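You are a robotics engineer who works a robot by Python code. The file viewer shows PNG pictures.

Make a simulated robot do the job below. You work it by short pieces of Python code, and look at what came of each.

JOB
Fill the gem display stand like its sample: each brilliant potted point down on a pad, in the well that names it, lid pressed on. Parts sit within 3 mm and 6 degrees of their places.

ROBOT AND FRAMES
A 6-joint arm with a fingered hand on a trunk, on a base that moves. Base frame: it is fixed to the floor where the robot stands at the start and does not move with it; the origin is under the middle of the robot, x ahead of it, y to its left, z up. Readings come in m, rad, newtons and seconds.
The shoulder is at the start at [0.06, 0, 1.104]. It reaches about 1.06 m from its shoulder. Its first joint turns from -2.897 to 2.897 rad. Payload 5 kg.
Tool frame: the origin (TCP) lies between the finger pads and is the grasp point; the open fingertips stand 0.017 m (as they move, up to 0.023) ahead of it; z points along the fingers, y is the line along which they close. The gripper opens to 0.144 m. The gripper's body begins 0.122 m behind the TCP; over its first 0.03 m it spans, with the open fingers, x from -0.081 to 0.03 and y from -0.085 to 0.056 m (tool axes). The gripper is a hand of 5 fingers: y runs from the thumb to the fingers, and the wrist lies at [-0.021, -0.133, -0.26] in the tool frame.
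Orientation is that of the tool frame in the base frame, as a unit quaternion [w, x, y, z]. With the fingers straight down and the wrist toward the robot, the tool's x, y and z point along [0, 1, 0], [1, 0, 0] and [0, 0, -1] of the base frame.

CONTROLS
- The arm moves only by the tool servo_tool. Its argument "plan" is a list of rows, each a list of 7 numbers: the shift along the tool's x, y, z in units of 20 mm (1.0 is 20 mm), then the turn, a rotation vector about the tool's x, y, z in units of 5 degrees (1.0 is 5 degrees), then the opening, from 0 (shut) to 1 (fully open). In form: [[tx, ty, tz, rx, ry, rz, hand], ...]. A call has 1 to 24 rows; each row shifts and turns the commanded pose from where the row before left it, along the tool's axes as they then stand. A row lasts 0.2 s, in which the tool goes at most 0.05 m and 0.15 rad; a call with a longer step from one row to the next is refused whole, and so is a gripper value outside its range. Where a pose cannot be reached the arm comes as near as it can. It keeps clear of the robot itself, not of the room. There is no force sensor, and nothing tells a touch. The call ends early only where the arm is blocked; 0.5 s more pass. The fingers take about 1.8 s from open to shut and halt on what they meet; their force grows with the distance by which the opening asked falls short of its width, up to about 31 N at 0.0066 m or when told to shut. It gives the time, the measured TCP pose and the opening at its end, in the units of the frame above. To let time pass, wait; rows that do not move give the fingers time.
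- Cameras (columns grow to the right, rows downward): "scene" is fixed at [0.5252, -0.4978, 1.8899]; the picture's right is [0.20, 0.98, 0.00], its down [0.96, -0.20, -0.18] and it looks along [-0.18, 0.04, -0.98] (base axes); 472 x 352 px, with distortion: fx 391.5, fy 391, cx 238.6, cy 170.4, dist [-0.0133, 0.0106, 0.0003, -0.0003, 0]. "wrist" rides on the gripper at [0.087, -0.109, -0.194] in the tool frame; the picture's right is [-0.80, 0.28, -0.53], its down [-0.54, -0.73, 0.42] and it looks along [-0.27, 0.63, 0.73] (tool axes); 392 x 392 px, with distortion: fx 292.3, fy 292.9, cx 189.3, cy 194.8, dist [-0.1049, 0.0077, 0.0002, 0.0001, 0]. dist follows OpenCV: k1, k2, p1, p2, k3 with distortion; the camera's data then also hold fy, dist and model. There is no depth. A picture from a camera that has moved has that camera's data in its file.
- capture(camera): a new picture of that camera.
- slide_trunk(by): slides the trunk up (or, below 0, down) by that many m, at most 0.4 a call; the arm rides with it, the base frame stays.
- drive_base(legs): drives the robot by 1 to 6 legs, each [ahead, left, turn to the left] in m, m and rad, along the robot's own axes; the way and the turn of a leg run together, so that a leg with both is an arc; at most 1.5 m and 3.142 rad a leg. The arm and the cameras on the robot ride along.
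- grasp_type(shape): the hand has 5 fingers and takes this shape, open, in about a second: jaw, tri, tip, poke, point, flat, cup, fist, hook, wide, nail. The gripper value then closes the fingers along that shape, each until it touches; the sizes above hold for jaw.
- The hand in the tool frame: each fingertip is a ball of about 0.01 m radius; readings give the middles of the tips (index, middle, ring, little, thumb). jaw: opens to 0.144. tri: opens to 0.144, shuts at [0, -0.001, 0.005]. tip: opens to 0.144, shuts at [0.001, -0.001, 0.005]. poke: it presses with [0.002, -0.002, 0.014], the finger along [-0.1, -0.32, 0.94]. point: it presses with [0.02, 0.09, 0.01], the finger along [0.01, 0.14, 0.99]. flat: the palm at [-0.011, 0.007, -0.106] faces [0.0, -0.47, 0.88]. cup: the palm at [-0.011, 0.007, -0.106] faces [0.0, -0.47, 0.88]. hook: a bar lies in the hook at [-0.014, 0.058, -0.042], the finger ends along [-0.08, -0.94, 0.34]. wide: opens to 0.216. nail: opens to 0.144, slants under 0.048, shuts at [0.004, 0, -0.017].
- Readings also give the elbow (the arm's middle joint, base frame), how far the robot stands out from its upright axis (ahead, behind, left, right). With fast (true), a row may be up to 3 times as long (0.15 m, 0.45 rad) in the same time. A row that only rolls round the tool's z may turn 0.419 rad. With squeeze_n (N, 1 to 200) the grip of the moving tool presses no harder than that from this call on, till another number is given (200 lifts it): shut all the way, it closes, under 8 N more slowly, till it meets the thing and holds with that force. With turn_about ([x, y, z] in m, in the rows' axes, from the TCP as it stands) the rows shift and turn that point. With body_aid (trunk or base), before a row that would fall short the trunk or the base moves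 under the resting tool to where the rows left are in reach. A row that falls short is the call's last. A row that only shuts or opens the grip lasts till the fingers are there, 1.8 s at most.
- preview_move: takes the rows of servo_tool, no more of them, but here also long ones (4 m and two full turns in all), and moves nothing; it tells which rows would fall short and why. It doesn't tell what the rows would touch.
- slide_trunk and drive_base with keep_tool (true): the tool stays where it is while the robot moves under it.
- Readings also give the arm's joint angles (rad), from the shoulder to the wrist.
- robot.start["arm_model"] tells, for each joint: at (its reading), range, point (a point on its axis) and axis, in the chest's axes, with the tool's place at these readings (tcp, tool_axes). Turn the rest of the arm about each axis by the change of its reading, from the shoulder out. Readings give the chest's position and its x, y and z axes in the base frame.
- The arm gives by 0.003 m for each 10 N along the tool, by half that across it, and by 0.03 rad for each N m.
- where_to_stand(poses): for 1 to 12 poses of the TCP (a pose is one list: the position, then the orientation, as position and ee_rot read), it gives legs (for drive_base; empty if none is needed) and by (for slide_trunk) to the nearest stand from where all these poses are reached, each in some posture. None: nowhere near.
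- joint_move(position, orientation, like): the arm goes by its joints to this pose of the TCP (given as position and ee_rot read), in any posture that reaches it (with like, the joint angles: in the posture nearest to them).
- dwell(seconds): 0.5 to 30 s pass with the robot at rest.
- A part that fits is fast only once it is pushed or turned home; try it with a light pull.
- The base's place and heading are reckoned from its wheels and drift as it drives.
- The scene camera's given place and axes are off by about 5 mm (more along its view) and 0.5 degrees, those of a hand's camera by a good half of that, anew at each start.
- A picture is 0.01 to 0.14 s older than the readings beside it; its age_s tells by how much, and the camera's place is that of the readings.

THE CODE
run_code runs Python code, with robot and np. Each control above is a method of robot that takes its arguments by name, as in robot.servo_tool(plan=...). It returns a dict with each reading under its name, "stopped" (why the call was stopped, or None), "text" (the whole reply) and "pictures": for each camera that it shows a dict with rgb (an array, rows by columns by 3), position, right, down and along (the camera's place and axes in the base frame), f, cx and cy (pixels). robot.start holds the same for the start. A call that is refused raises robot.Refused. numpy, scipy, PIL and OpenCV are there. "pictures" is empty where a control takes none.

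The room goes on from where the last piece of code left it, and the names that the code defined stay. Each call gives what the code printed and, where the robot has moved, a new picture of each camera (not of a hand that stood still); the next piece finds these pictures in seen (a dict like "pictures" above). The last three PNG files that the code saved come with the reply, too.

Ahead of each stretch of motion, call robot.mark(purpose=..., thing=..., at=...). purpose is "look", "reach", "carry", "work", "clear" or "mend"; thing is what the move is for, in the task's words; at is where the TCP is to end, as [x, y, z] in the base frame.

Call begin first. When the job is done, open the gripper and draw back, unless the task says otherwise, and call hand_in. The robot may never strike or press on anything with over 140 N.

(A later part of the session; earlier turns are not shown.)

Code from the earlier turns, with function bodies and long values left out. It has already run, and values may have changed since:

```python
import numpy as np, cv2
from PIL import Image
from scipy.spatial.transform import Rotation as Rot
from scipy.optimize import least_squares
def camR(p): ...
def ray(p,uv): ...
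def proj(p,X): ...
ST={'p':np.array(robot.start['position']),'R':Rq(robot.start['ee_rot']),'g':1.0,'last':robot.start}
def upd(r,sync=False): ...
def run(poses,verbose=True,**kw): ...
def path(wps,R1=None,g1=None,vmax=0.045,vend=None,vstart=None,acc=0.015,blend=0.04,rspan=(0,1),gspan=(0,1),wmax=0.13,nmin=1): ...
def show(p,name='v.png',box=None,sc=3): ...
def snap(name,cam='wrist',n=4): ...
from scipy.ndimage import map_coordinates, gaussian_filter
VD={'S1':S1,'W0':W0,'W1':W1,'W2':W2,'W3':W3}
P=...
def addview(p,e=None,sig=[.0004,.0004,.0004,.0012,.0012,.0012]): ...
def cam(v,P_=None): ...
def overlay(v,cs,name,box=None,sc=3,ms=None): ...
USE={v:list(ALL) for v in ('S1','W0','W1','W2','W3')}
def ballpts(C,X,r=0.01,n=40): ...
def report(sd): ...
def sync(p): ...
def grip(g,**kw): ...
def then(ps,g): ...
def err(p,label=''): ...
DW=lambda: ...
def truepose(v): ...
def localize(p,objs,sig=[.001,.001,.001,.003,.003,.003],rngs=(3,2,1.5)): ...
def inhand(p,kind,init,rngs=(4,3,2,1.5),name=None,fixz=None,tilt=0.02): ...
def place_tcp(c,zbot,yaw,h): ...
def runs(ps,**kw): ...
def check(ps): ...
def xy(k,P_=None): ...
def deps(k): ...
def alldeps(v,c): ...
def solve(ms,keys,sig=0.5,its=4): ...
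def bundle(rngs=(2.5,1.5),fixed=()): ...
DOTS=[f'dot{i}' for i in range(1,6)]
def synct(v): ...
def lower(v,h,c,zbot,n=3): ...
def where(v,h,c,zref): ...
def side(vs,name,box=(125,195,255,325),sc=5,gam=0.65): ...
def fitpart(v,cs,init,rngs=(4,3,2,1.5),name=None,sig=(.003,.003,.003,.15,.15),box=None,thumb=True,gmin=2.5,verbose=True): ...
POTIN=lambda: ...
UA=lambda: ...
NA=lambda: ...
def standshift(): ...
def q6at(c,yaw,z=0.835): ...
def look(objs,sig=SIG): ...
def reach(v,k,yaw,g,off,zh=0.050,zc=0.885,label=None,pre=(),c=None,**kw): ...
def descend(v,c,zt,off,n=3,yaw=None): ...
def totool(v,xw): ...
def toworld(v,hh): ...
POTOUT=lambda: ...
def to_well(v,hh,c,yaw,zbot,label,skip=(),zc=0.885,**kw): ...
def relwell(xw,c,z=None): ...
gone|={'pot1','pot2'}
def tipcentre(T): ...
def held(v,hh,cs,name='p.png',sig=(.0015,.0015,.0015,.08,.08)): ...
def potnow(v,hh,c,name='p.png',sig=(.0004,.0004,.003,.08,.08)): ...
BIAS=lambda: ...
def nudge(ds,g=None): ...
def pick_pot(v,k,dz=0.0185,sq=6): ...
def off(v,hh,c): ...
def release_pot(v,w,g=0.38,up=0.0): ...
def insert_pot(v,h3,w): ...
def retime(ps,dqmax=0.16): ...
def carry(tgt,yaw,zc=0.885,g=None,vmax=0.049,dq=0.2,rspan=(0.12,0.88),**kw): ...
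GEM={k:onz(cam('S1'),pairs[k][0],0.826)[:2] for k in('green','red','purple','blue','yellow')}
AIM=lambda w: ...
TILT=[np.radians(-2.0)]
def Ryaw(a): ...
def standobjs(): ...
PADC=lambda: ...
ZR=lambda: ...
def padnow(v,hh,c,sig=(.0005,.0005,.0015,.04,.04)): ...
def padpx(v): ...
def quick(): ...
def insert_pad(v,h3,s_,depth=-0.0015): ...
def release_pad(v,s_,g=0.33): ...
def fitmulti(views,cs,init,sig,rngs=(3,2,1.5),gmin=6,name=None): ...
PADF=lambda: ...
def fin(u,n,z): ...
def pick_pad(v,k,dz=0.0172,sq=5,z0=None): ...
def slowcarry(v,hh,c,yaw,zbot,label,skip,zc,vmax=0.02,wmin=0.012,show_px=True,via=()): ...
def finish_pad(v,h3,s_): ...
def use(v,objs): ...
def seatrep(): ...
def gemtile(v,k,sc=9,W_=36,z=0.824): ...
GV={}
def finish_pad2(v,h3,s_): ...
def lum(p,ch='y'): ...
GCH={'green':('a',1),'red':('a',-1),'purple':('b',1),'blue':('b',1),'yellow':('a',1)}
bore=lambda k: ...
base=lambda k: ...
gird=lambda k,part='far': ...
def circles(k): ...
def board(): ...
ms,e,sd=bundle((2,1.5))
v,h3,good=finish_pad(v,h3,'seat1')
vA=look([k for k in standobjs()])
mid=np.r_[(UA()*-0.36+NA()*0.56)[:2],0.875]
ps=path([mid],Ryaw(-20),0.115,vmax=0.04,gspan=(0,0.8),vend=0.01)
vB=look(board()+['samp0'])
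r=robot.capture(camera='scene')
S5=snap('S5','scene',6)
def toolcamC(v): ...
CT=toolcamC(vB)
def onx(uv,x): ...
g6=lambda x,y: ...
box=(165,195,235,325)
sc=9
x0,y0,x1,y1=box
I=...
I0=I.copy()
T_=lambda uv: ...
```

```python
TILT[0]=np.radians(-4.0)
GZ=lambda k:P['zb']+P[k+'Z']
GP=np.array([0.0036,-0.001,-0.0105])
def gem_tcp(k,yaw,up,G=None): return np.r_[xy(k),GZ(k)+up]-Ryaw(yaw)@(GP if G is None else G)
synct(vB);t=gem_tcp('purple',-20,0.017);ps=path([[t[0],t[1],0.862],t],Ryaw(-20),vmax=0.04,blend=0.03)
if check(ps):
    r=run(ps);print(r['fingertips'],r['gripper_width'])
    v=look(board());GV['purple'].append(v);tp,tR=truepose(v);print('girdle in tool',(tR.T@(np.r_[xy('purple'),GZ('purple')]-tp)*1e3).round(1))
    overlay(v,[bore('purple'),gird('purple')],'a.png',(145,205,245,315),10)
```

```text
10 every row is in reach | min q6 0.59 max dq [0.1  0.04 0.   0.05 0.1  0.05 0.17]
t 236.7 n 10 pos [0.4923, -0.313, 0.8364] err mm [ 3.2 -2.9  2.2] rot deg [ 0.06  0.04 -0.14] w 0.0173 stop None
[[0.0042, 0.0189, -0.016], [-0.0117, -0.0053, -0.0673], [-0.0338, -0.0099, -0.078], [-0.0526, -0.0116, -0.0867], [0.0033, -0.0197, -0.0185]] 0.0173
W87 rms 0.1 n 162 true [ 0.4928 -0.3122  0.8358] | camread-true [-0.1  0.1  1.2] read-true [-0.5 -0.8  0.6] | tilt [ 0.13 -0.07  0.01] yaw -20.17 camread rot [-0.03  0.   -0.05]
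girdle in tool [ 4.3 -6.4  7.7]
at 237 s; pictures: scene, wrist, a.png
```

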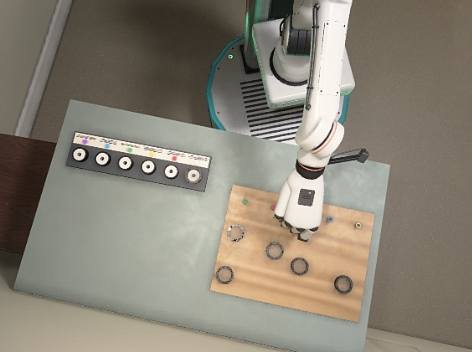

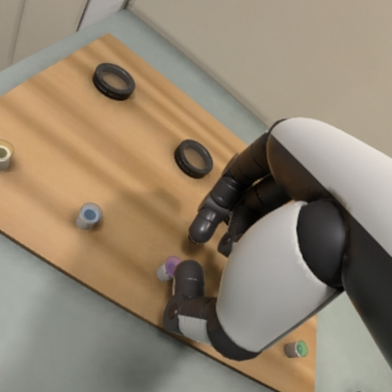

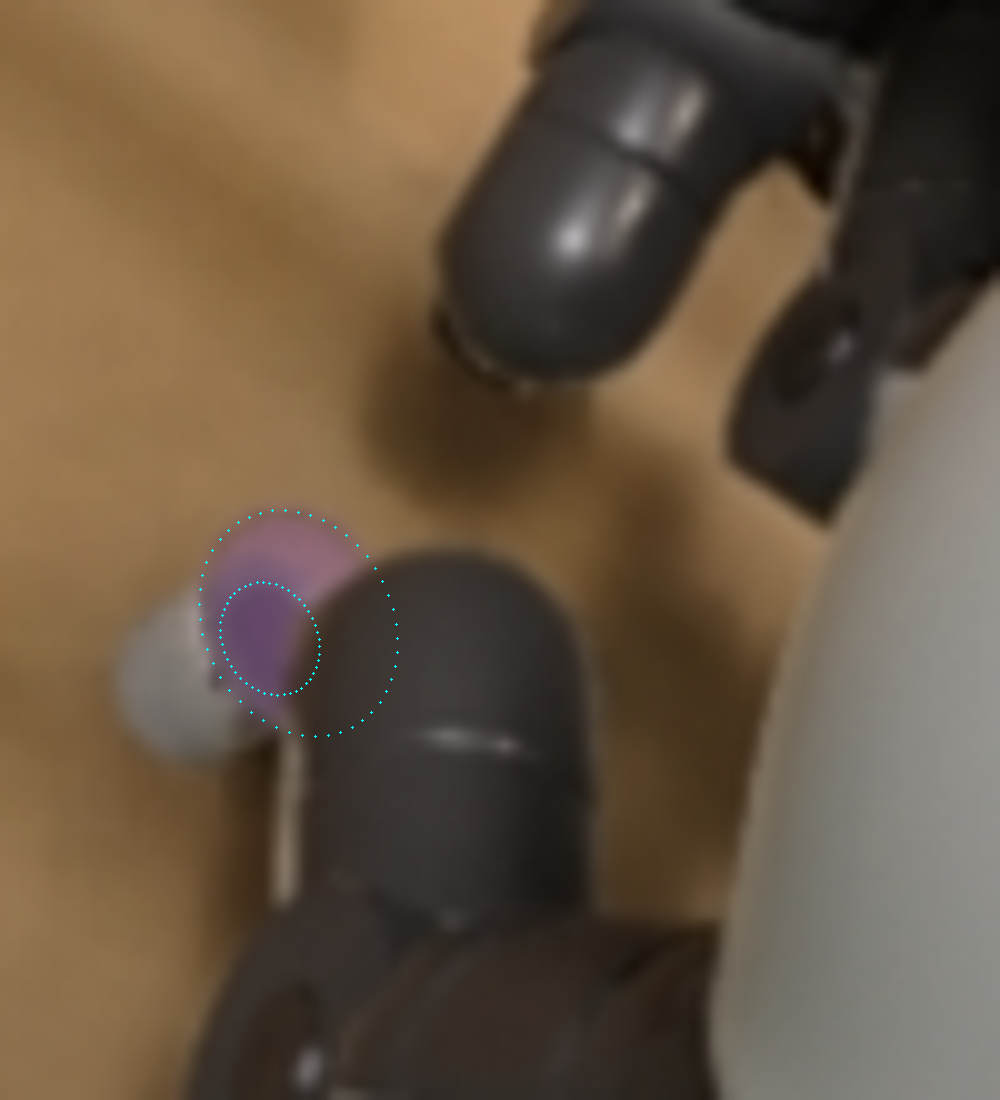

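```python
GP=np.array([0.0038,-0.0003,-0.0105])
def gem_down(v,k,G,n=4,up=0.0):
    synct(v);t=np.r_[xy(k),GZ(k)+up]-ST['R']@G;d=t-ST['p'];out=[]
    for i in range(1,n+1):
        s_=i/n;a=min(1,i/max(1,n-2));out.append((ST['p']+np.r_[d[:2]*a,d[2]*(s_*s_*(3-2*s_))],ST['R'].copy(),ST['g']))
    return out
def gemtool(v,k):
    tp,tR=truepose(v);g=tR.T@(np.r_[xy(k),GZ(k)]-tp);print('girdle in tool',(g*1e3).round(1));return g
def zoom(vs,name,box=(160,220,220,290),sc=9,gam=0.7): side(vs,name,box,sc,gam)
r=run(gem_down(v,'purple',GP));print(r['fingertips'])
v=look(board());g=gemtool(v,'purple');overlay(v,[bore('purple'),gird('purple')],'a.png',(155,215,225,295),12)
```

```text
t 237.9 n 4 pos [0.4879, -0.3097, 0.8163] err mm [-0.5  0.3 -0.8] rot deg [-0.07  0.11  0.11] w 0.0173 stop None
[[0.0042, 0.0189, -0.016], [-0.0117, -0.0053, -0.0673], [-0.0338, -0.0099, -0.078], [-0.0526, -0.0116, -0.0867], [0.0033, -0.0197, -0.0185]]
W88 rms 0.11 n 167 true [ 0.4875 -0.3101  0.8161] | camread-true [-0.6  0.2 -0.1] read-true [0.4 0.4 0.2] | tilt [ 0.11 -0.1   0.01] yaw -20.15 camread rot [-0.03 -0.03 -0.02]
girdle in tool [  4.2   0.6 -11.5]
at 238 s; pictures: scene, wrist, a.png
```

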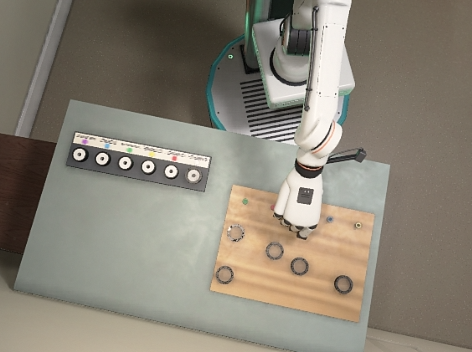

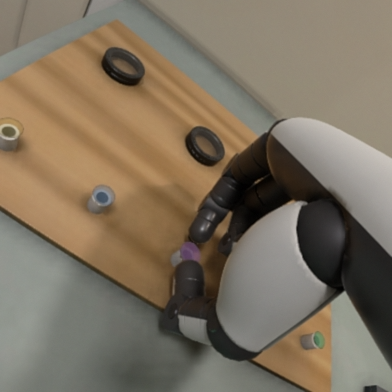

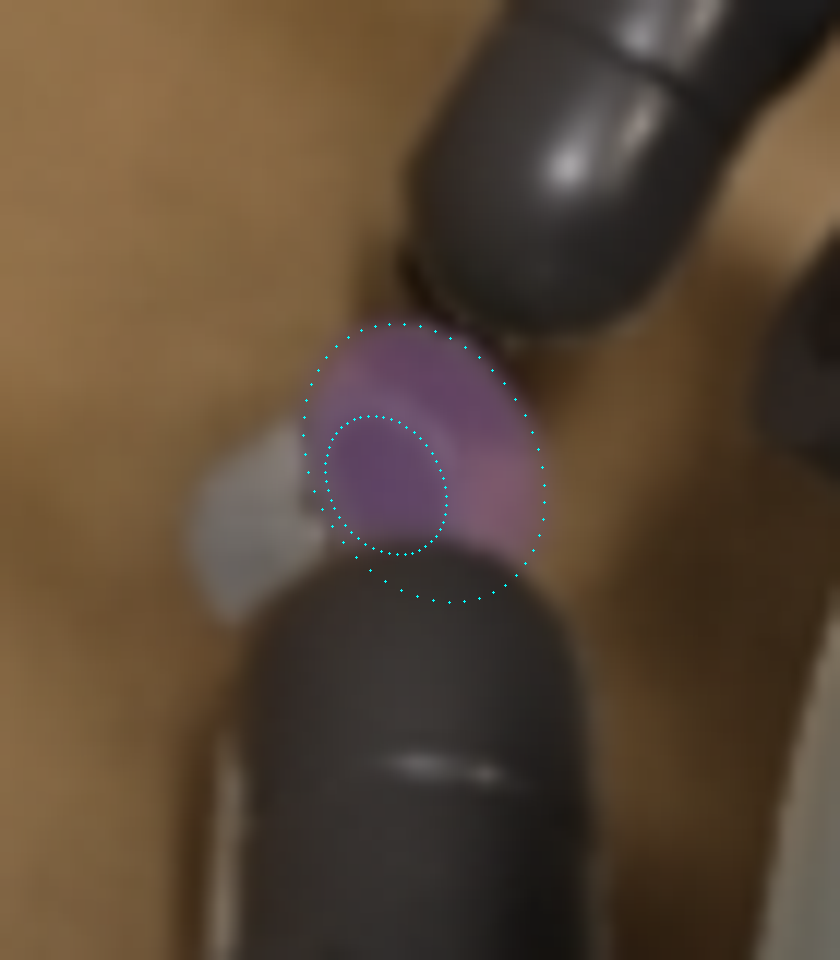

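```python
v0=v;synct(v);d=ST['R']@(g-GP)*0.85;ps=[(ST['p']+d,ST['R'].copy(),ST['g'])];ps=then(then(ps,ST['g']),0.0)
r=run(ps+ps[-1:],squeeze_n=5);print(r['fingertips'][0],r['fingertips'][4])
v=look([k for k in board() if k!='purple']);g=gemtool(v,'purple');overlay(v,[bore('purple'),gird('purple')],'a.png',(155,215,225,295),12);zoom([v0,v],'b.png')
```

```text
t 239.6 n 4 pos [0.4883, -0.3108, 0.8178] err mm [ 0.  -0.8  0.8] rot deg [-0.06  0.13  0.  ] w 0.0107 stop None
[0.0043, 0.0155, -0.016] [0.0021, -0.0161, -0.0196]
W89 rms 0.1 n 168 true [ 0.4883 -0.3099  0.8178] | camread-true [0.  0.6 0.3] read-true [ 0.  -0.9 -0. ] | tilt [ 0.16 -0.09  0.01] yaw -20.16 camread rot [ 0.04 -0.03 -0.03]
girdle in tool [ 3.8 -0.2 -9.8]
at 240 s; pictures: scene, wrist, a.png, b.png
```

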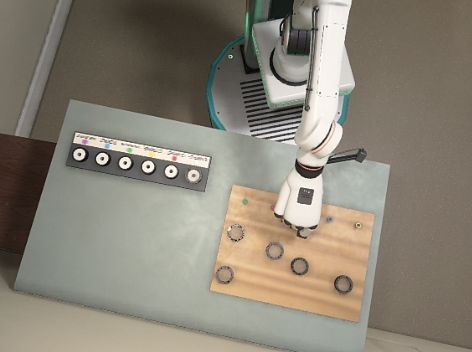

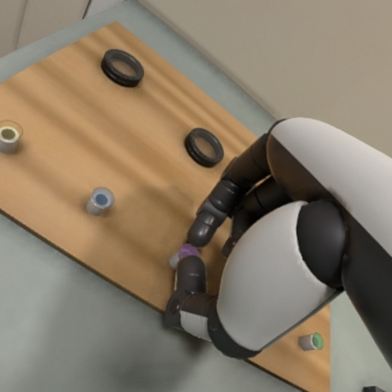

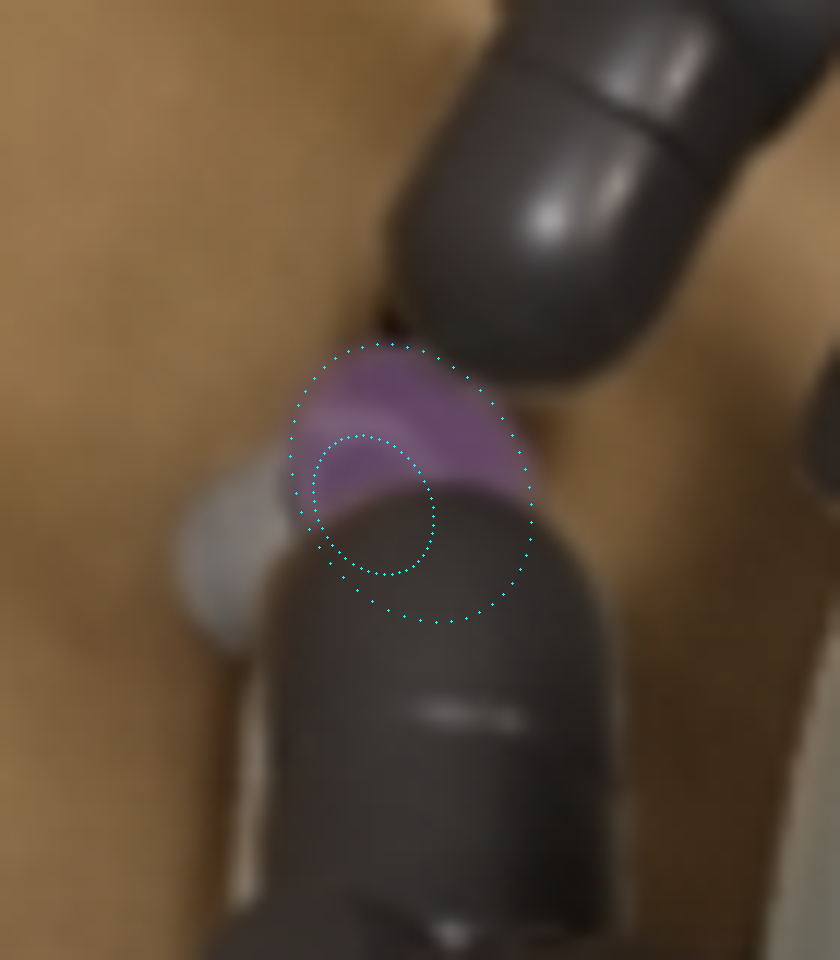

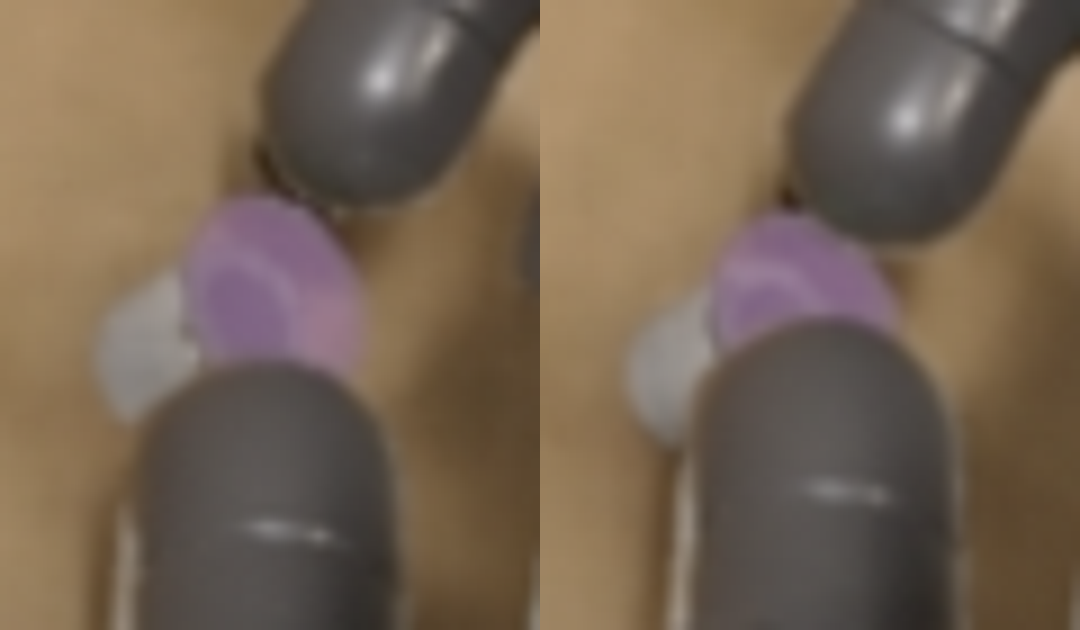

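```python
def fitgem(v,k,init,sig=(.001,.001,.001,.1,.1),rngs=(2.5,1.5,1.5),name='g.png',masktips=True,ch=None,part='all',gmin=3,verbose=True):
    """girdle circle of a gem: world centre and two tilts"""
    p=VD[v];C=cam(v);ch=ch or GCH[k];L=lum(p,ch[0]);tp,tR=truepose(v) if p['cam']=='wrist' else (None,None);R_=P[k+'R']
    pts=lambda x,ang:x[:3]+np.c_[R_*np.cos(ang),R_*np.sin(ang),0*ang]@Rot.from_rotvec([x[3],x[4],0]).as_matrix().T
    x=np.r_[init,0,0][:5].astype(float);x0=x.copy();Y=lum(p)
    for rng in rngs:
        ang=np.linspace(0,2*np.pi,60,endpoint=False);uv=proj(C,pts(x,ang));tg=proj(C,pts(x,ang+1e-3))-uv
        nr=np.c_[tg[:,1],-tg[:,0]];nr/=np.linalg.norm(nr,axis=1)[:,None];nr*=np.sign(((uv-uv.mean(0))*nr).sum(1))[:,None];ok=np.ones(60,bool)
        if masktips:
            th=proj(C,tp+tR@p['tips'][4]);ix=proj(C,tp+tR@p['tips'][0]);rt=0.0108*292/np.linalg.norm(tp+tR@p['tips'][4]-C['position'])+2
            ok&=(np.linalg.norm(uv-th,axis=1)>rt)&~((uv[:,1]>th[1])&(np.abs(uv[:,0]-th[0])<rt))&(np.linalg.norm(uv-ix,axis=1)>13.3)
        ts=np.arange(-rng-.5,rng+.51,0.1);sp=uv[:,None,:]+ts[None,:,None]*nr[:,None,:]
        I=map_coordinates(L,[sp[...,1],sp[...,0]],order=3);G=(I[:,10:]-I[:,:-10])*ch[1];tm=ts[5:-5];j=G.argmax(1);ok&=(j>0)&(j<len(tm)-1)&(G.max(1)>gmin)
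        a,u,n=ang[ok],(uv+tm[j][:,None]*nr)[ok],nr[ok]
        so=least_squares(lambda x:np.r_[((proj(C,pts(x,a))-u)*n).sum(1)/0.4,(x-x0)/sig],x,loss='soft_l1',x_scale=[.001,.001,.001,.03,.03]);x=so.x
    sd=np.sqrt(np.diag(np.linalg.inv(so.jac.T@so.jac)));ax=np.array([x[4],-x[3],0])
    if verbose: print(v,k,x[:3].round(4),'leans u,n',np.degrees([ax@UA(),ax@NA()]).round(1),'sd',np.degrees(sd[3:]).round(1),'n',ok.sum(),'rms',round(np.median(np.abs(so.fun))*.6,2),'| in tool',(tR.T@(x[:3]-tp)*1e3).round(1))
    c=proj(C,x[:3]).astype(int);W_=48;x0_,y0_=np.clip(c-W_//2,0,392-W_);sc=12
    I=np.array(Image.fromarray((255*(p['rgbf'][y0_:y0_+W_,x0_:x0_+W_]/255)**0.75).astype(np.uint8)).resize((W_*sc,W_*sc),Image.BICUBIC));T=lambda uv:np.round(((uv-[x0_,y0_]+.5)*sc-.5)).astype(int)
    for q in T(proj(C,pts(x,np.linspace(0,2*np.pi,40)))): cv2.circle(I,(int(q[0]),int(q[1])),1,(0,255,255),-1)
    for q in T(u): cv2.circle(I,(int(q[0]),int(q[1])),1,(255,0,0),-1)
    GPANEL.append(I);Image.fromarray(np.hstack(GPANEL[-3:])).save(name);return x
GPANEL=[]
X=np.r_[xy('purple'),GZ('purple')]
_=fitgem(v0,'purple',X,sig=(.0005,.0005,.0003,.1,.1));xg=fitgem(v,'purple',X,sig=(.0005,.0005,.0003,.1,.1));hg=totool(v,xg);v1=v
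synct(v);robot.mark(purpose='carry',thing='amethyst brilliant to the AMETHYST pad',at=list(np.r_[xy('inpad1'),0.826]))
r=run(nudge([(0,0,1.0),(0,0,1.0),(0,0,1.0),(0,0,0)]));print(r['fingertips'][0],r['fingertips'][4])
v=look([k for k in board() if k!='purple']);g=gemtool(v,'purple');xg=fitgem(v,'purple',toworld(v,hg),sig=(.0005,.0005,.002,.1,.1));zoom([v1,v],'b.png')
```

```text
W88 purple [ 0.489  -0.3063  0.8277] leans u,n [-0.9  0.4] sd [0.8 1.5] n 39 rms 0.15 | in tool [  4.    0.9 -11.6]
W89 purple [ 0.4888 -0.3063  0.8277] leans u,n [4.2 0.4] sd [1.2 2.4] n 27 rms 0.14 | in tool [ 3.6 -0.  -9.8]
t 240.6 n 4 pos [0.4874, -0.3094, 0.8199] err mm [-0.9  0.5 -0.9] rot deg [-0.1   0.13  0.01] w 0.0105 stop None
[0.0043, 0.0155, -0.016] [0.0021, -0.0161, -0.0196]
W90 rms 0.1 n 168 true [ 0.4875 -0.3103  0.8199] | camread-true [-0.1  0.4  0.7] read-true [-0.1  0.9 -0. ] | tilt [ 0.16 -0.1   0.01] yaw -20.14 camread rot [ 0.01 -0.05 -0.03]
girdle in tool [ 4.4  0.3 -7.6]
W90 purple [ 0.488  -0.3066  0.8294] leans u,n [ 6.8 -2.8] sd [1.3 2.7] n 27 rms 0.18 | in tool [ 3.7 -0.1 -9.5]
at 241 s; pictures: scene, wrist, g.png, b.png
```

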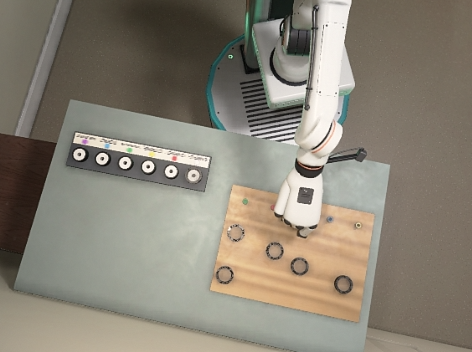

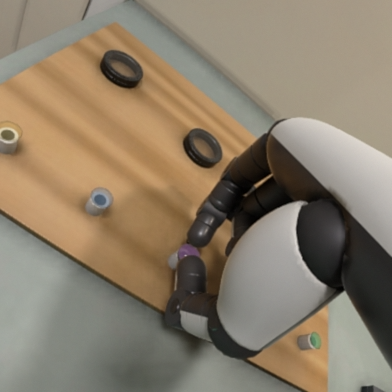

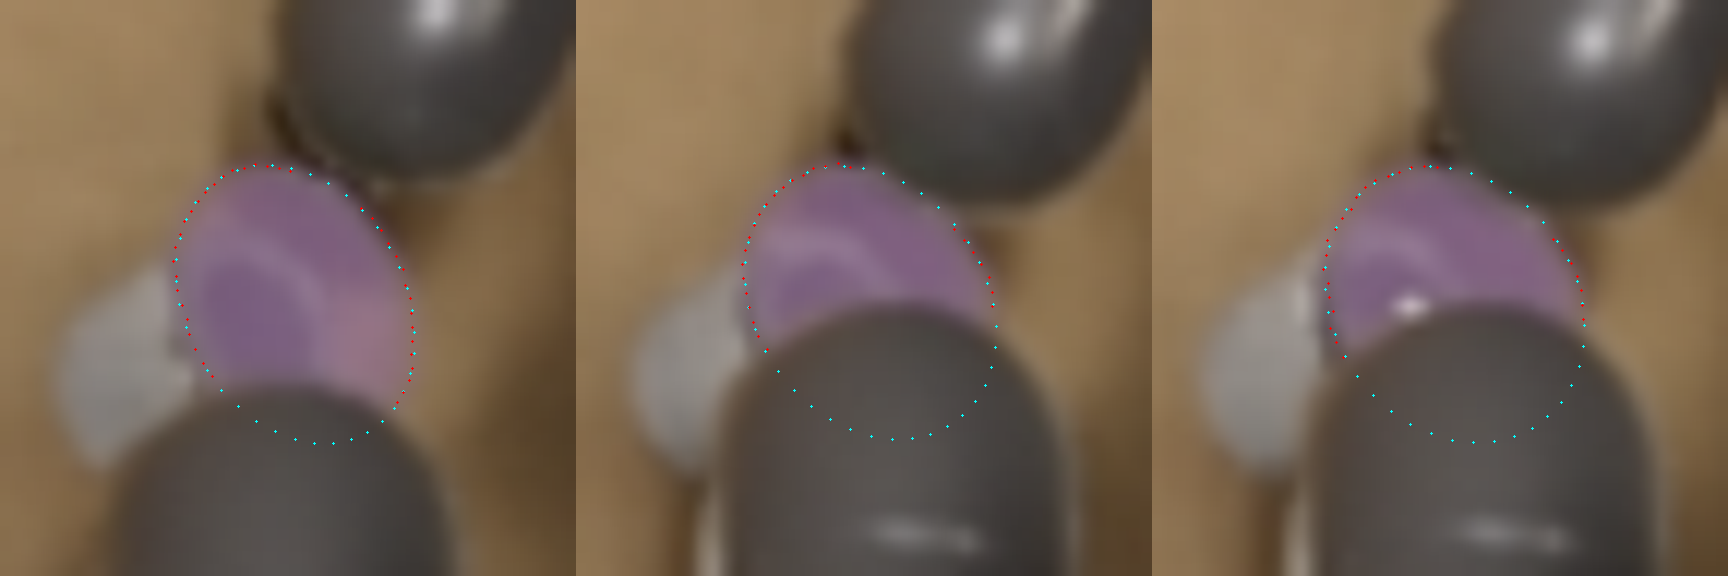

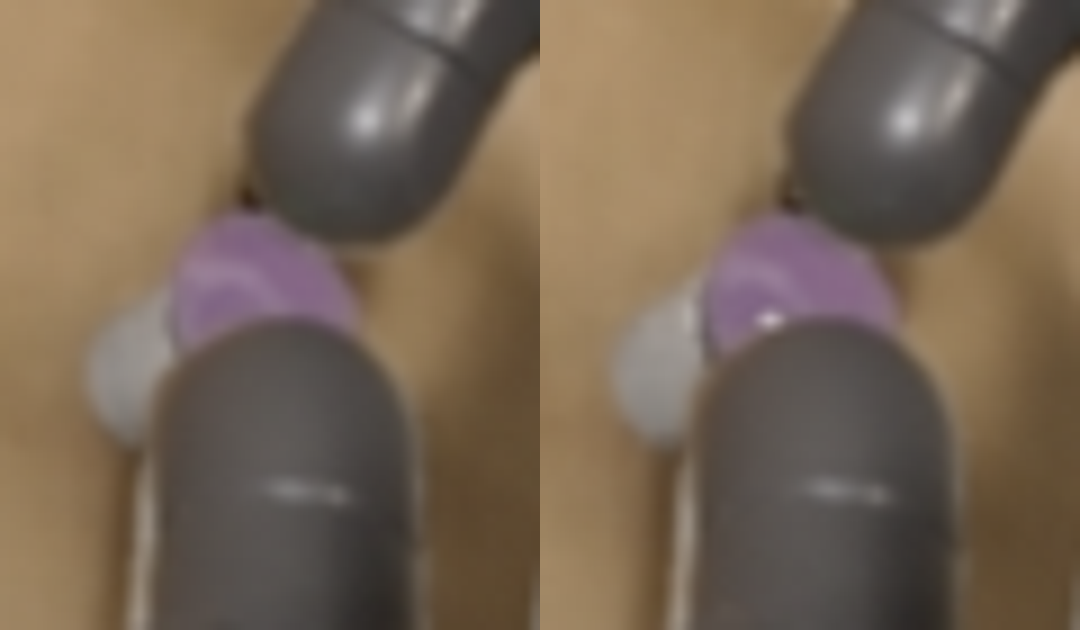

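```python
hg=totool(v,xg);v1=v;synct(v)
r=run(nudge([(0,0,2.5),(0,0,3.5),(0,0,3.5),(0,0,2.5)]));print(r['fingertips'][0],r['fingertips'][4])
v=look([k for k in board() if k!='purple']);xg=fitgem(v,'purple',toworld(v,hg),sig=(.0005,.0005,.002,.1,.1));zoom([v1,v],'b.png')
```

```text
t 241.7 n 4 pos [0.4866, -0.3107, 0.8328] err mm [-0.9 -0.4  0.9] rot deg [-0.1   0.14 -0.01] w 0.0105 stop None
[0.0043, 0.0155, -0.016] [0.0021, -0.0161, -0.0196]
W91 rms 0.1 n 163 true [ 0.4875 -0.3098  0.8321] | camread-true [ 0.3  0.4 -0.7] read-true [-0.9 -0.9  0.7] | tilt [ 0.14 -0.12  0.01] yaw -20.12 camread rot [ 0.02 -0.04  0.05]
W91 purple [ 0.4881 -0.3061  0.8416] leans u,n [ 6.1 -3.2] sd [1.3 2.7] n 26 rms 0.13 | in tool [ 3.7 -0.1 -9.5]
at 242 s; pictures: scene, wrist, g.png, b.png
```

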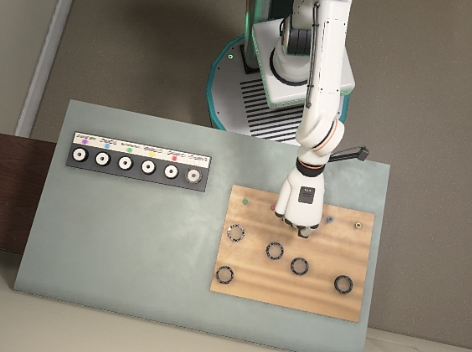

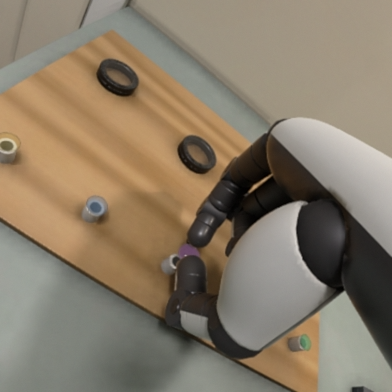

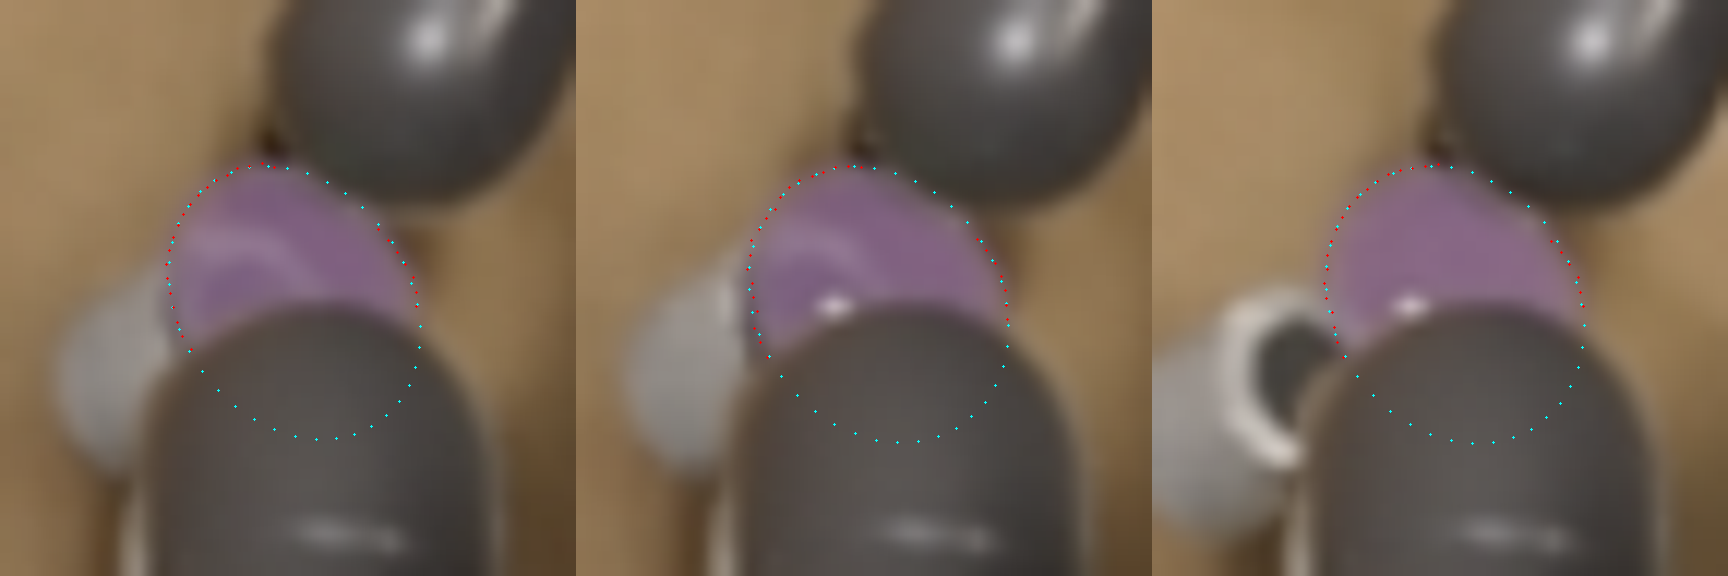

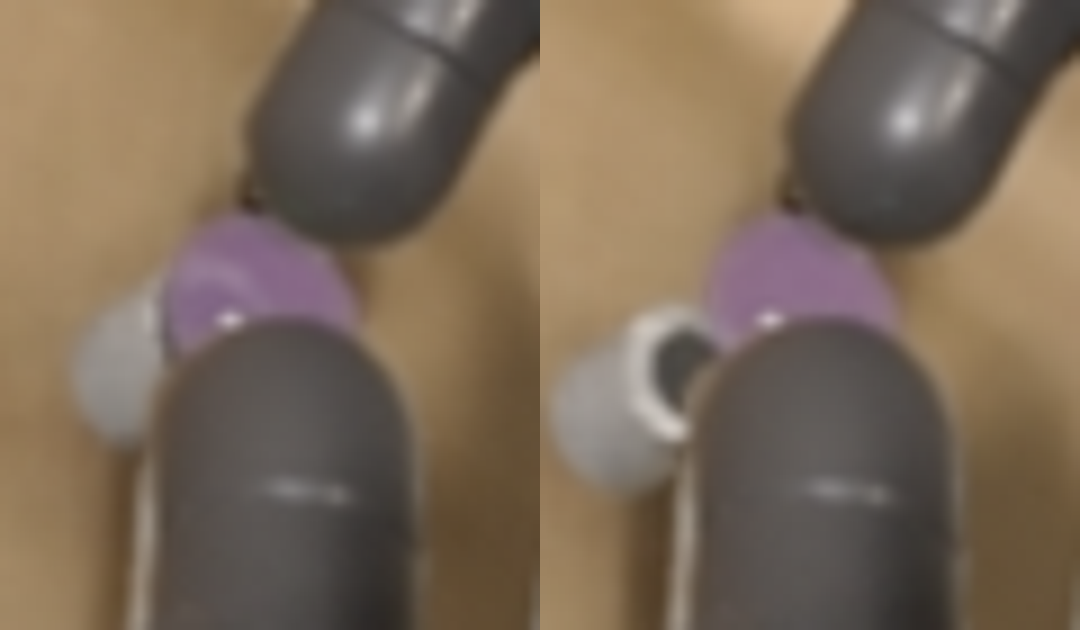

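```python
gone.add('purple');hg=totool(v,xg);v1=v;synct(v)
UN=lambda u,n,z:UA()*u+NA()*n+[0,0,z]
def level_R(hg,yaw,frac=1.0):
    """hand orientation at this yaw that holds the gem's axis upright"""
    R=Ryaw(yaw);a=R@hg[3:6];rv=np.cross(a,[0,0,1.]);rv=rv/max(np.linalg.norm(rv),1e-9)*np.arcsin(np.linalg.norm(rv))*frac
    return Rot.from_rotvec(rv).as_matrix()@R
u0=xy('purple')@UA()[:2];zc=0.852;Rm=level_R(hg,-22,0.5)
wp=[UN(u0-0.035,0.598,zc)-ST['R']@hg[:3],UN(-0.40,0.59,zc)-Rm@hg[:3]]
ps=path(wp,Rm,vmax=0.015,acc=0.004,vstart=0.004,vend=0.006,blend=0.02)
if check(ps) and len(ps)<=24:
    r=run(ps);print(r['fingertips'][0],r['fingertips'][4])
    v=look(board()+standobjs());xg=fitgem(v,'purple',toworld(v,hg),sig=(.0005,.0005,.002,.1,.1));zoom([v1,v],'b.png')
```

```text
23 every row is in reach | min q6 0.58 max dq [0.04 0.02 0.   0.03 0.05 0.02 0.07]
t 247.2 n 23 pos [0.3957, -0.5958, 0.8425] err mm [ 0.  -0.2  0.2] rot deg [-0.46  0.   -0.01] w 0.0105 stop None
[0.0043, 0.0155, -0.016] [0.0021, -0.0161, -0.0196]
W92 rms 0.19 n 411 true [ 0.3961 -0.5956  0.8425] | camread-true [0.6 0.3 0.2] read-true [-0.4 -0.2  0. ] | tilt [3.23 0.14 0.17] yaw -22.1 camread rot [-0.1   0.   -0.01]
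W92 purple [ 0.3966 -0.5925  0.8522] leans u,n [5.6 1.6] sd [1.3 2.7] n 28 rms 0.15 | in tool [ 3.5 -0.3 -9.5]
at 247 s; pictures: scene, wrist, g.png, b.png
```

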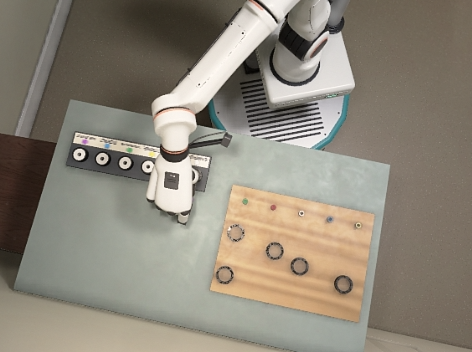

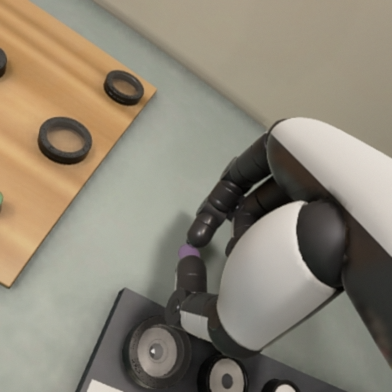

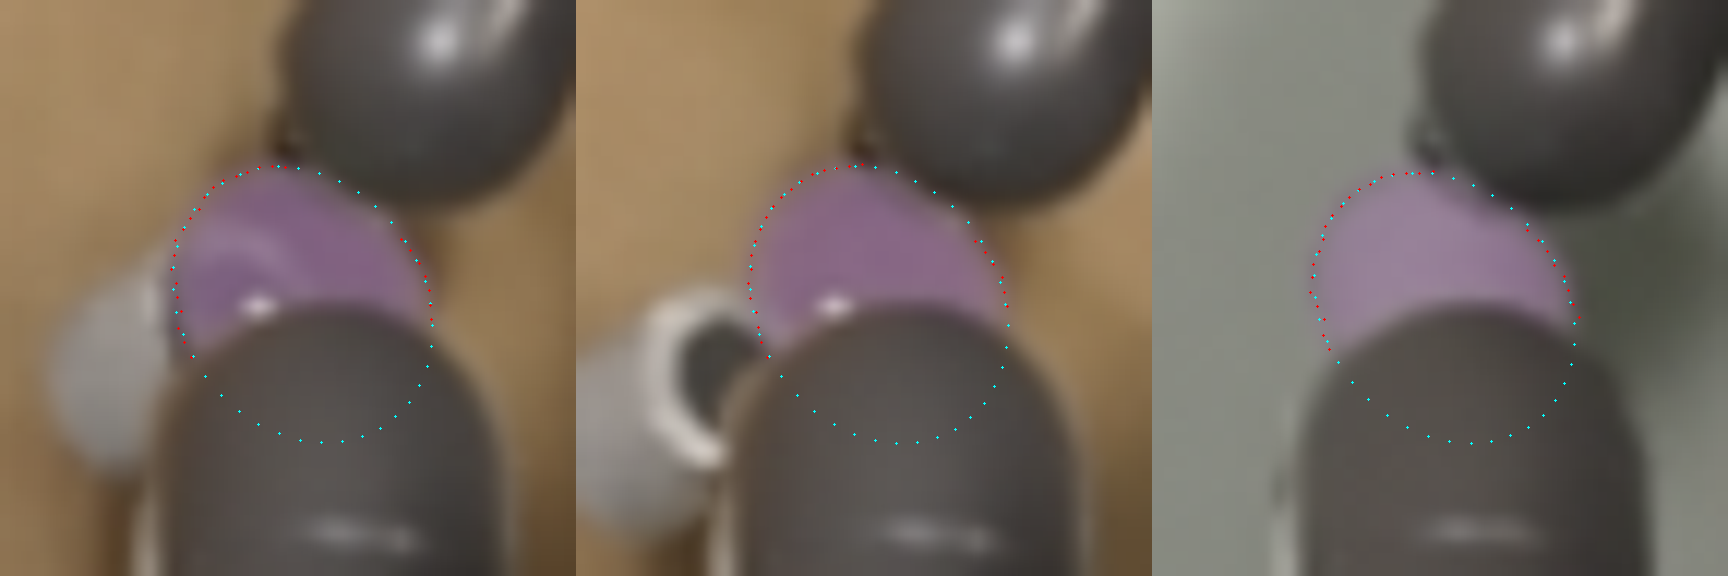

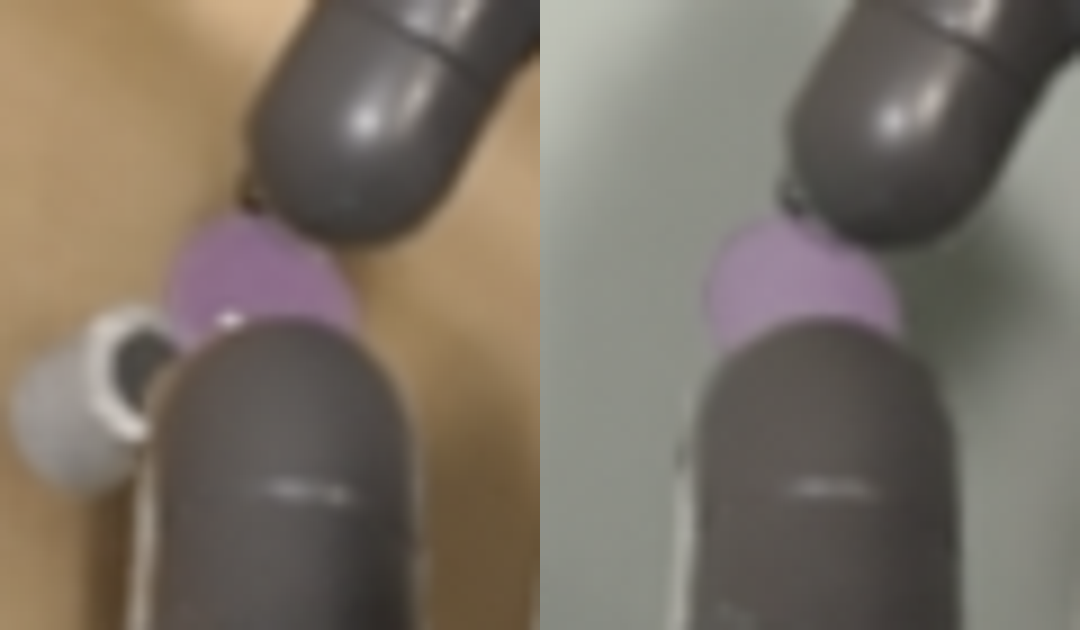

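```python
hg2=totool(v,xg);print(np.degrees(hg[3:5]),np.degrees(hg2[3:5]));hg=(hg+hg2)/2;hg[3:]/=np.linalg.norm(hg[3:]);v1=v;synct(v)
ZP=lambda:P['zs']+P['padZ']
seatz=lambda k:ZP()+(P[k+'R']-0.0001-0.0052)*0.86+0.0006
R1=level_R(hg,-26);c=xy('inpad1');uc,nc=c@UA()[:2],c@NA()[:2]
wp=[UN(uc+0.045,0.57,zc)-R1@hg[:3],np.r_[c,zc]-R1@hg[:3],np.r_[c,seatz('purple')+0.010]-R1@hg[:3]]
ps=path(wp,R1,vmax=0.0165,acc=0.004,vstart=0.005,vend=0.004,blend=0.02,rspan=(0,0.85))
if check(ps):
    r=runs(ps);print(r['fingertips'][0],r['fingertips'][4])
    v=look([k for k in standobjs() if k!='inpad1']);xg=fitgem(v,'purple',toworld(v,hg),sig=(.0005,.0005,.001,.1,.1));zoom([v1,v],'b.png',box=(150,220,220,300),sc=8);relwell(xg,c,seatz('purple'))
```

```text
[6.34566936 1.00991785] [8.4827904 4.1883833]
24 every row is in reach | min q6 0.91 max dq [0.03 0.05 0.   0.07 0.02 0.04 0.03]
t 252.5 n 24 pos [0.2101, -0.8734, 0.8331] err mm [-0.6 -1.  -1.2] rot deg [ 0.16 -0.02 -0.05] w 0.0104 stop None
[0.0034, 0.0147, -0.016] [0.0021, -0.0161, -0.0196]
W93 rms 0.19 n 204 true [ 0.2101 -0.8731  0.8339] | camread-true [ 0.8  0.7 -0.2] read-true [-0.  -0.3 -0.8] | tilt [ 7.37 -2.09  0.43] yaw -26.54 camread rot [ 0.05 -0.02 -0.05]
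W93 purple [ 0.2103 -0.8707  0.8434] leans u,n [ 2.3 -7.3] sd [2. 5.] n 24 rms 0.38 | in tool [ 3.4 -0.5 -9.2]
   rel place u,n,z mm [-1.  -0.6  9.3] top leans to u,n deg [ 2.3 -7.3]
at 252 s; pictures: scene, wrist, g.png, b.png
```

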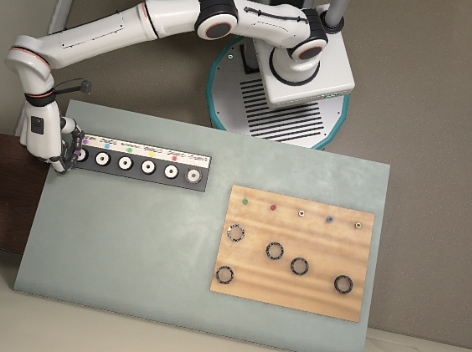

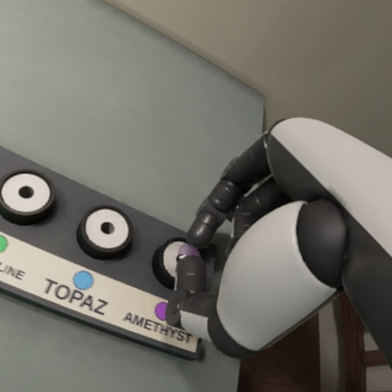

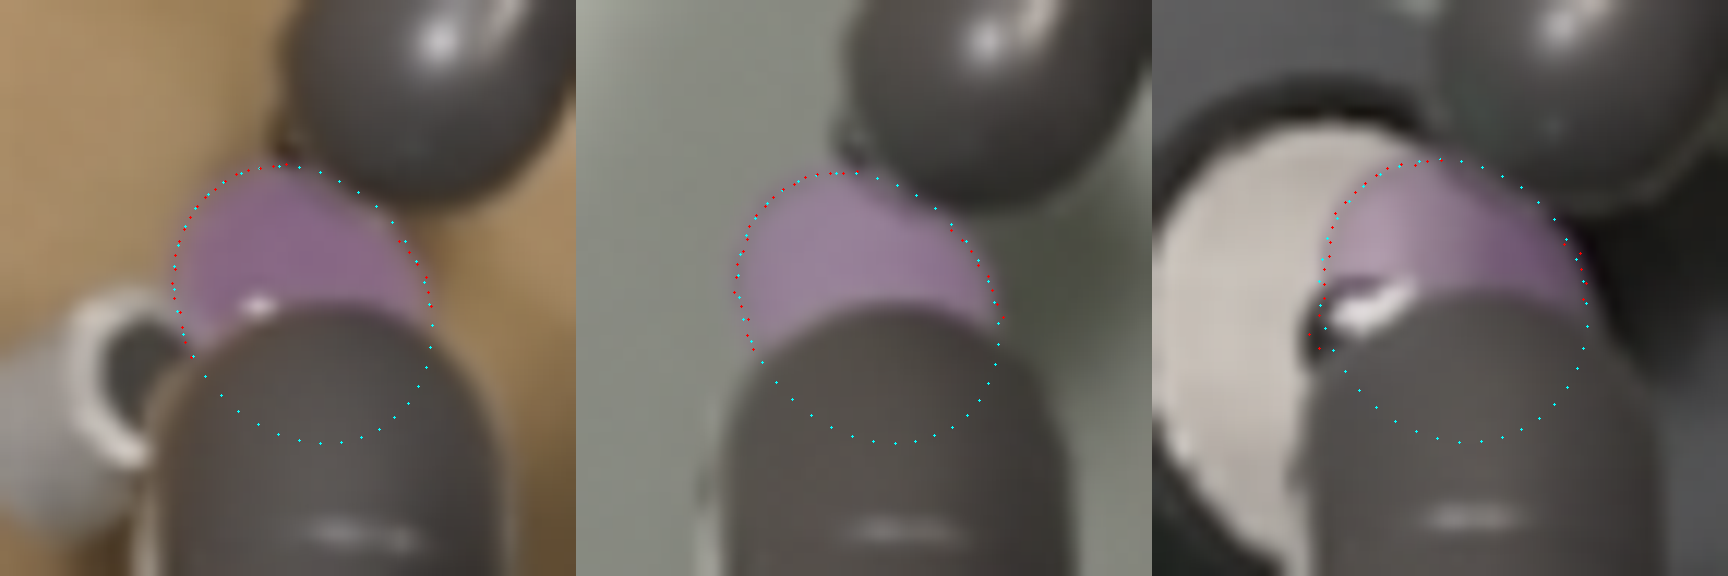

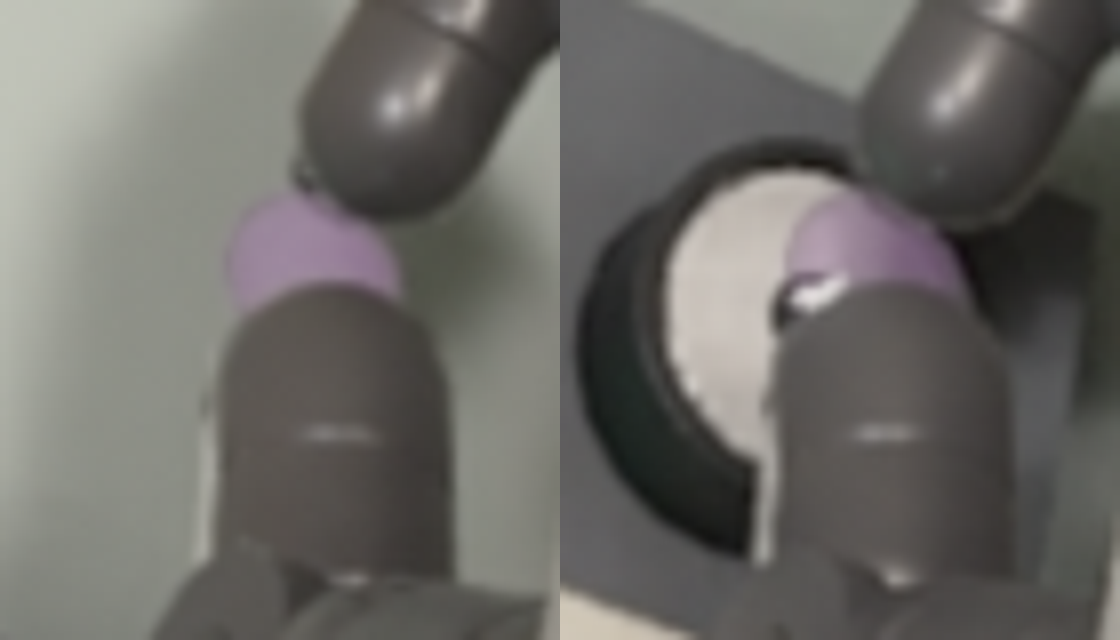

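```python
use('W85',DOTS+['inpad1','inpad2','inpad3','inpad4']);use('W86',['samp0','lid1','lid2','lid3','lid4','green','inpad5','inpad4']);use('W93',DOTS+['inpad2','inpad3']);use('W92',['samp0','lid1','lid2','inpad5'])
o=xy('inpad1').copy();ms,e,sd=bundle((2,1.5));print(e);report(sd);seatrep();print((xy('inpad1')-o)*1e3)
c=xy('inpad1');xg=fitgem(v,'purple',toworld(v,hg),sig=(.0005,.0005,.0003,.04,.04));relwell(xg,c,seatz('purple'));hgn=totool(v,xg);print(hg[:3]*1e3,hgn[:3]*1e3)
overlay(v,[('inpad1','holeR',('zs','padZ')),('inpad1','padR',('zs','padZ'))],'a.png',(150,225,215,295),12)
overlay('W85',[c_ for k in('inpad1','inpad2') for c_ in circles(k)],'b.png',(60,200,220,340),6)
```

```text
0.1973500144686705
biasscene=-63.45(21.38) biaswrist=-265.49(18.24) boreR=4.70(0.02) dotR=6.25(0.01) dotn=-38.56(0.05) dotu=-0.17(0.03) ds0=4.11(2.42) ds1=0.94(4.28) ds2=6.23(1.60) ds3=-2.92(3.99) ds4=6.41(2.17) ds5=-5.77(0.69) dw0=-0.96(0.83) dw1=-3.16(0.72) dw2=0.90(1.07) dw3=-4.01(0.45) dw4=2.04(0.41) dw5=-0.90(0.43) flZ=-3.09(0.14) holeR=5.47(0.02) lidH=11.05(0.07) lidR=23.44(0.02) padH=14.13(0.07) padR=16.17(0.02) padZ=11.91(0.15) pitch=64.01(0.05) postH=13.23(0.11) potH=19.89(0.10) potR=19.97(0.04) potRi=17.15(0.03) potRn=19.41(0.04) rimZ=13.11(0.11) sLidZ=20.03(0.19) sPadZ=12.43(0.21) sta=1185.53(0.57) wellR=20.84(0.03) wellRf=20.79(0.03) zb=810.15(1.42) zs=818.63(1.43)
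seat1 0.3 0.9 | seat2 -0.1 0.9 | seat3 0.1 0.3 | seat4 0.7 0.1 | seat5 0.5 -0.2 | inpad1 -0.8 1.3 | inpad2 -0.3 1.3 | inpad3 0.1 0.9 | inpad4 0.6 -0.6 | inpad5 0.8 0.4 | 
[ 0.61010903 -1.02373603]
W93 purple [ 0.2108 -0.8711  0.8436] leans u,n [ 2.1 -1.2] sd [1.5 2.1] n 22 rms 0.18 | in tool [ 3.3 -0.  -9.6]
   rel place u,n,z mm [-0.4 -0.9  9. ] top leans to u,n deg [ 2.1 -1.2]
[ 3.60817506 -0.19073086 -9.52202484] [ 3.29729952 -0.04764932 -9.62708452]
at 252 s; pictures: g.png, a.png, b.png
```

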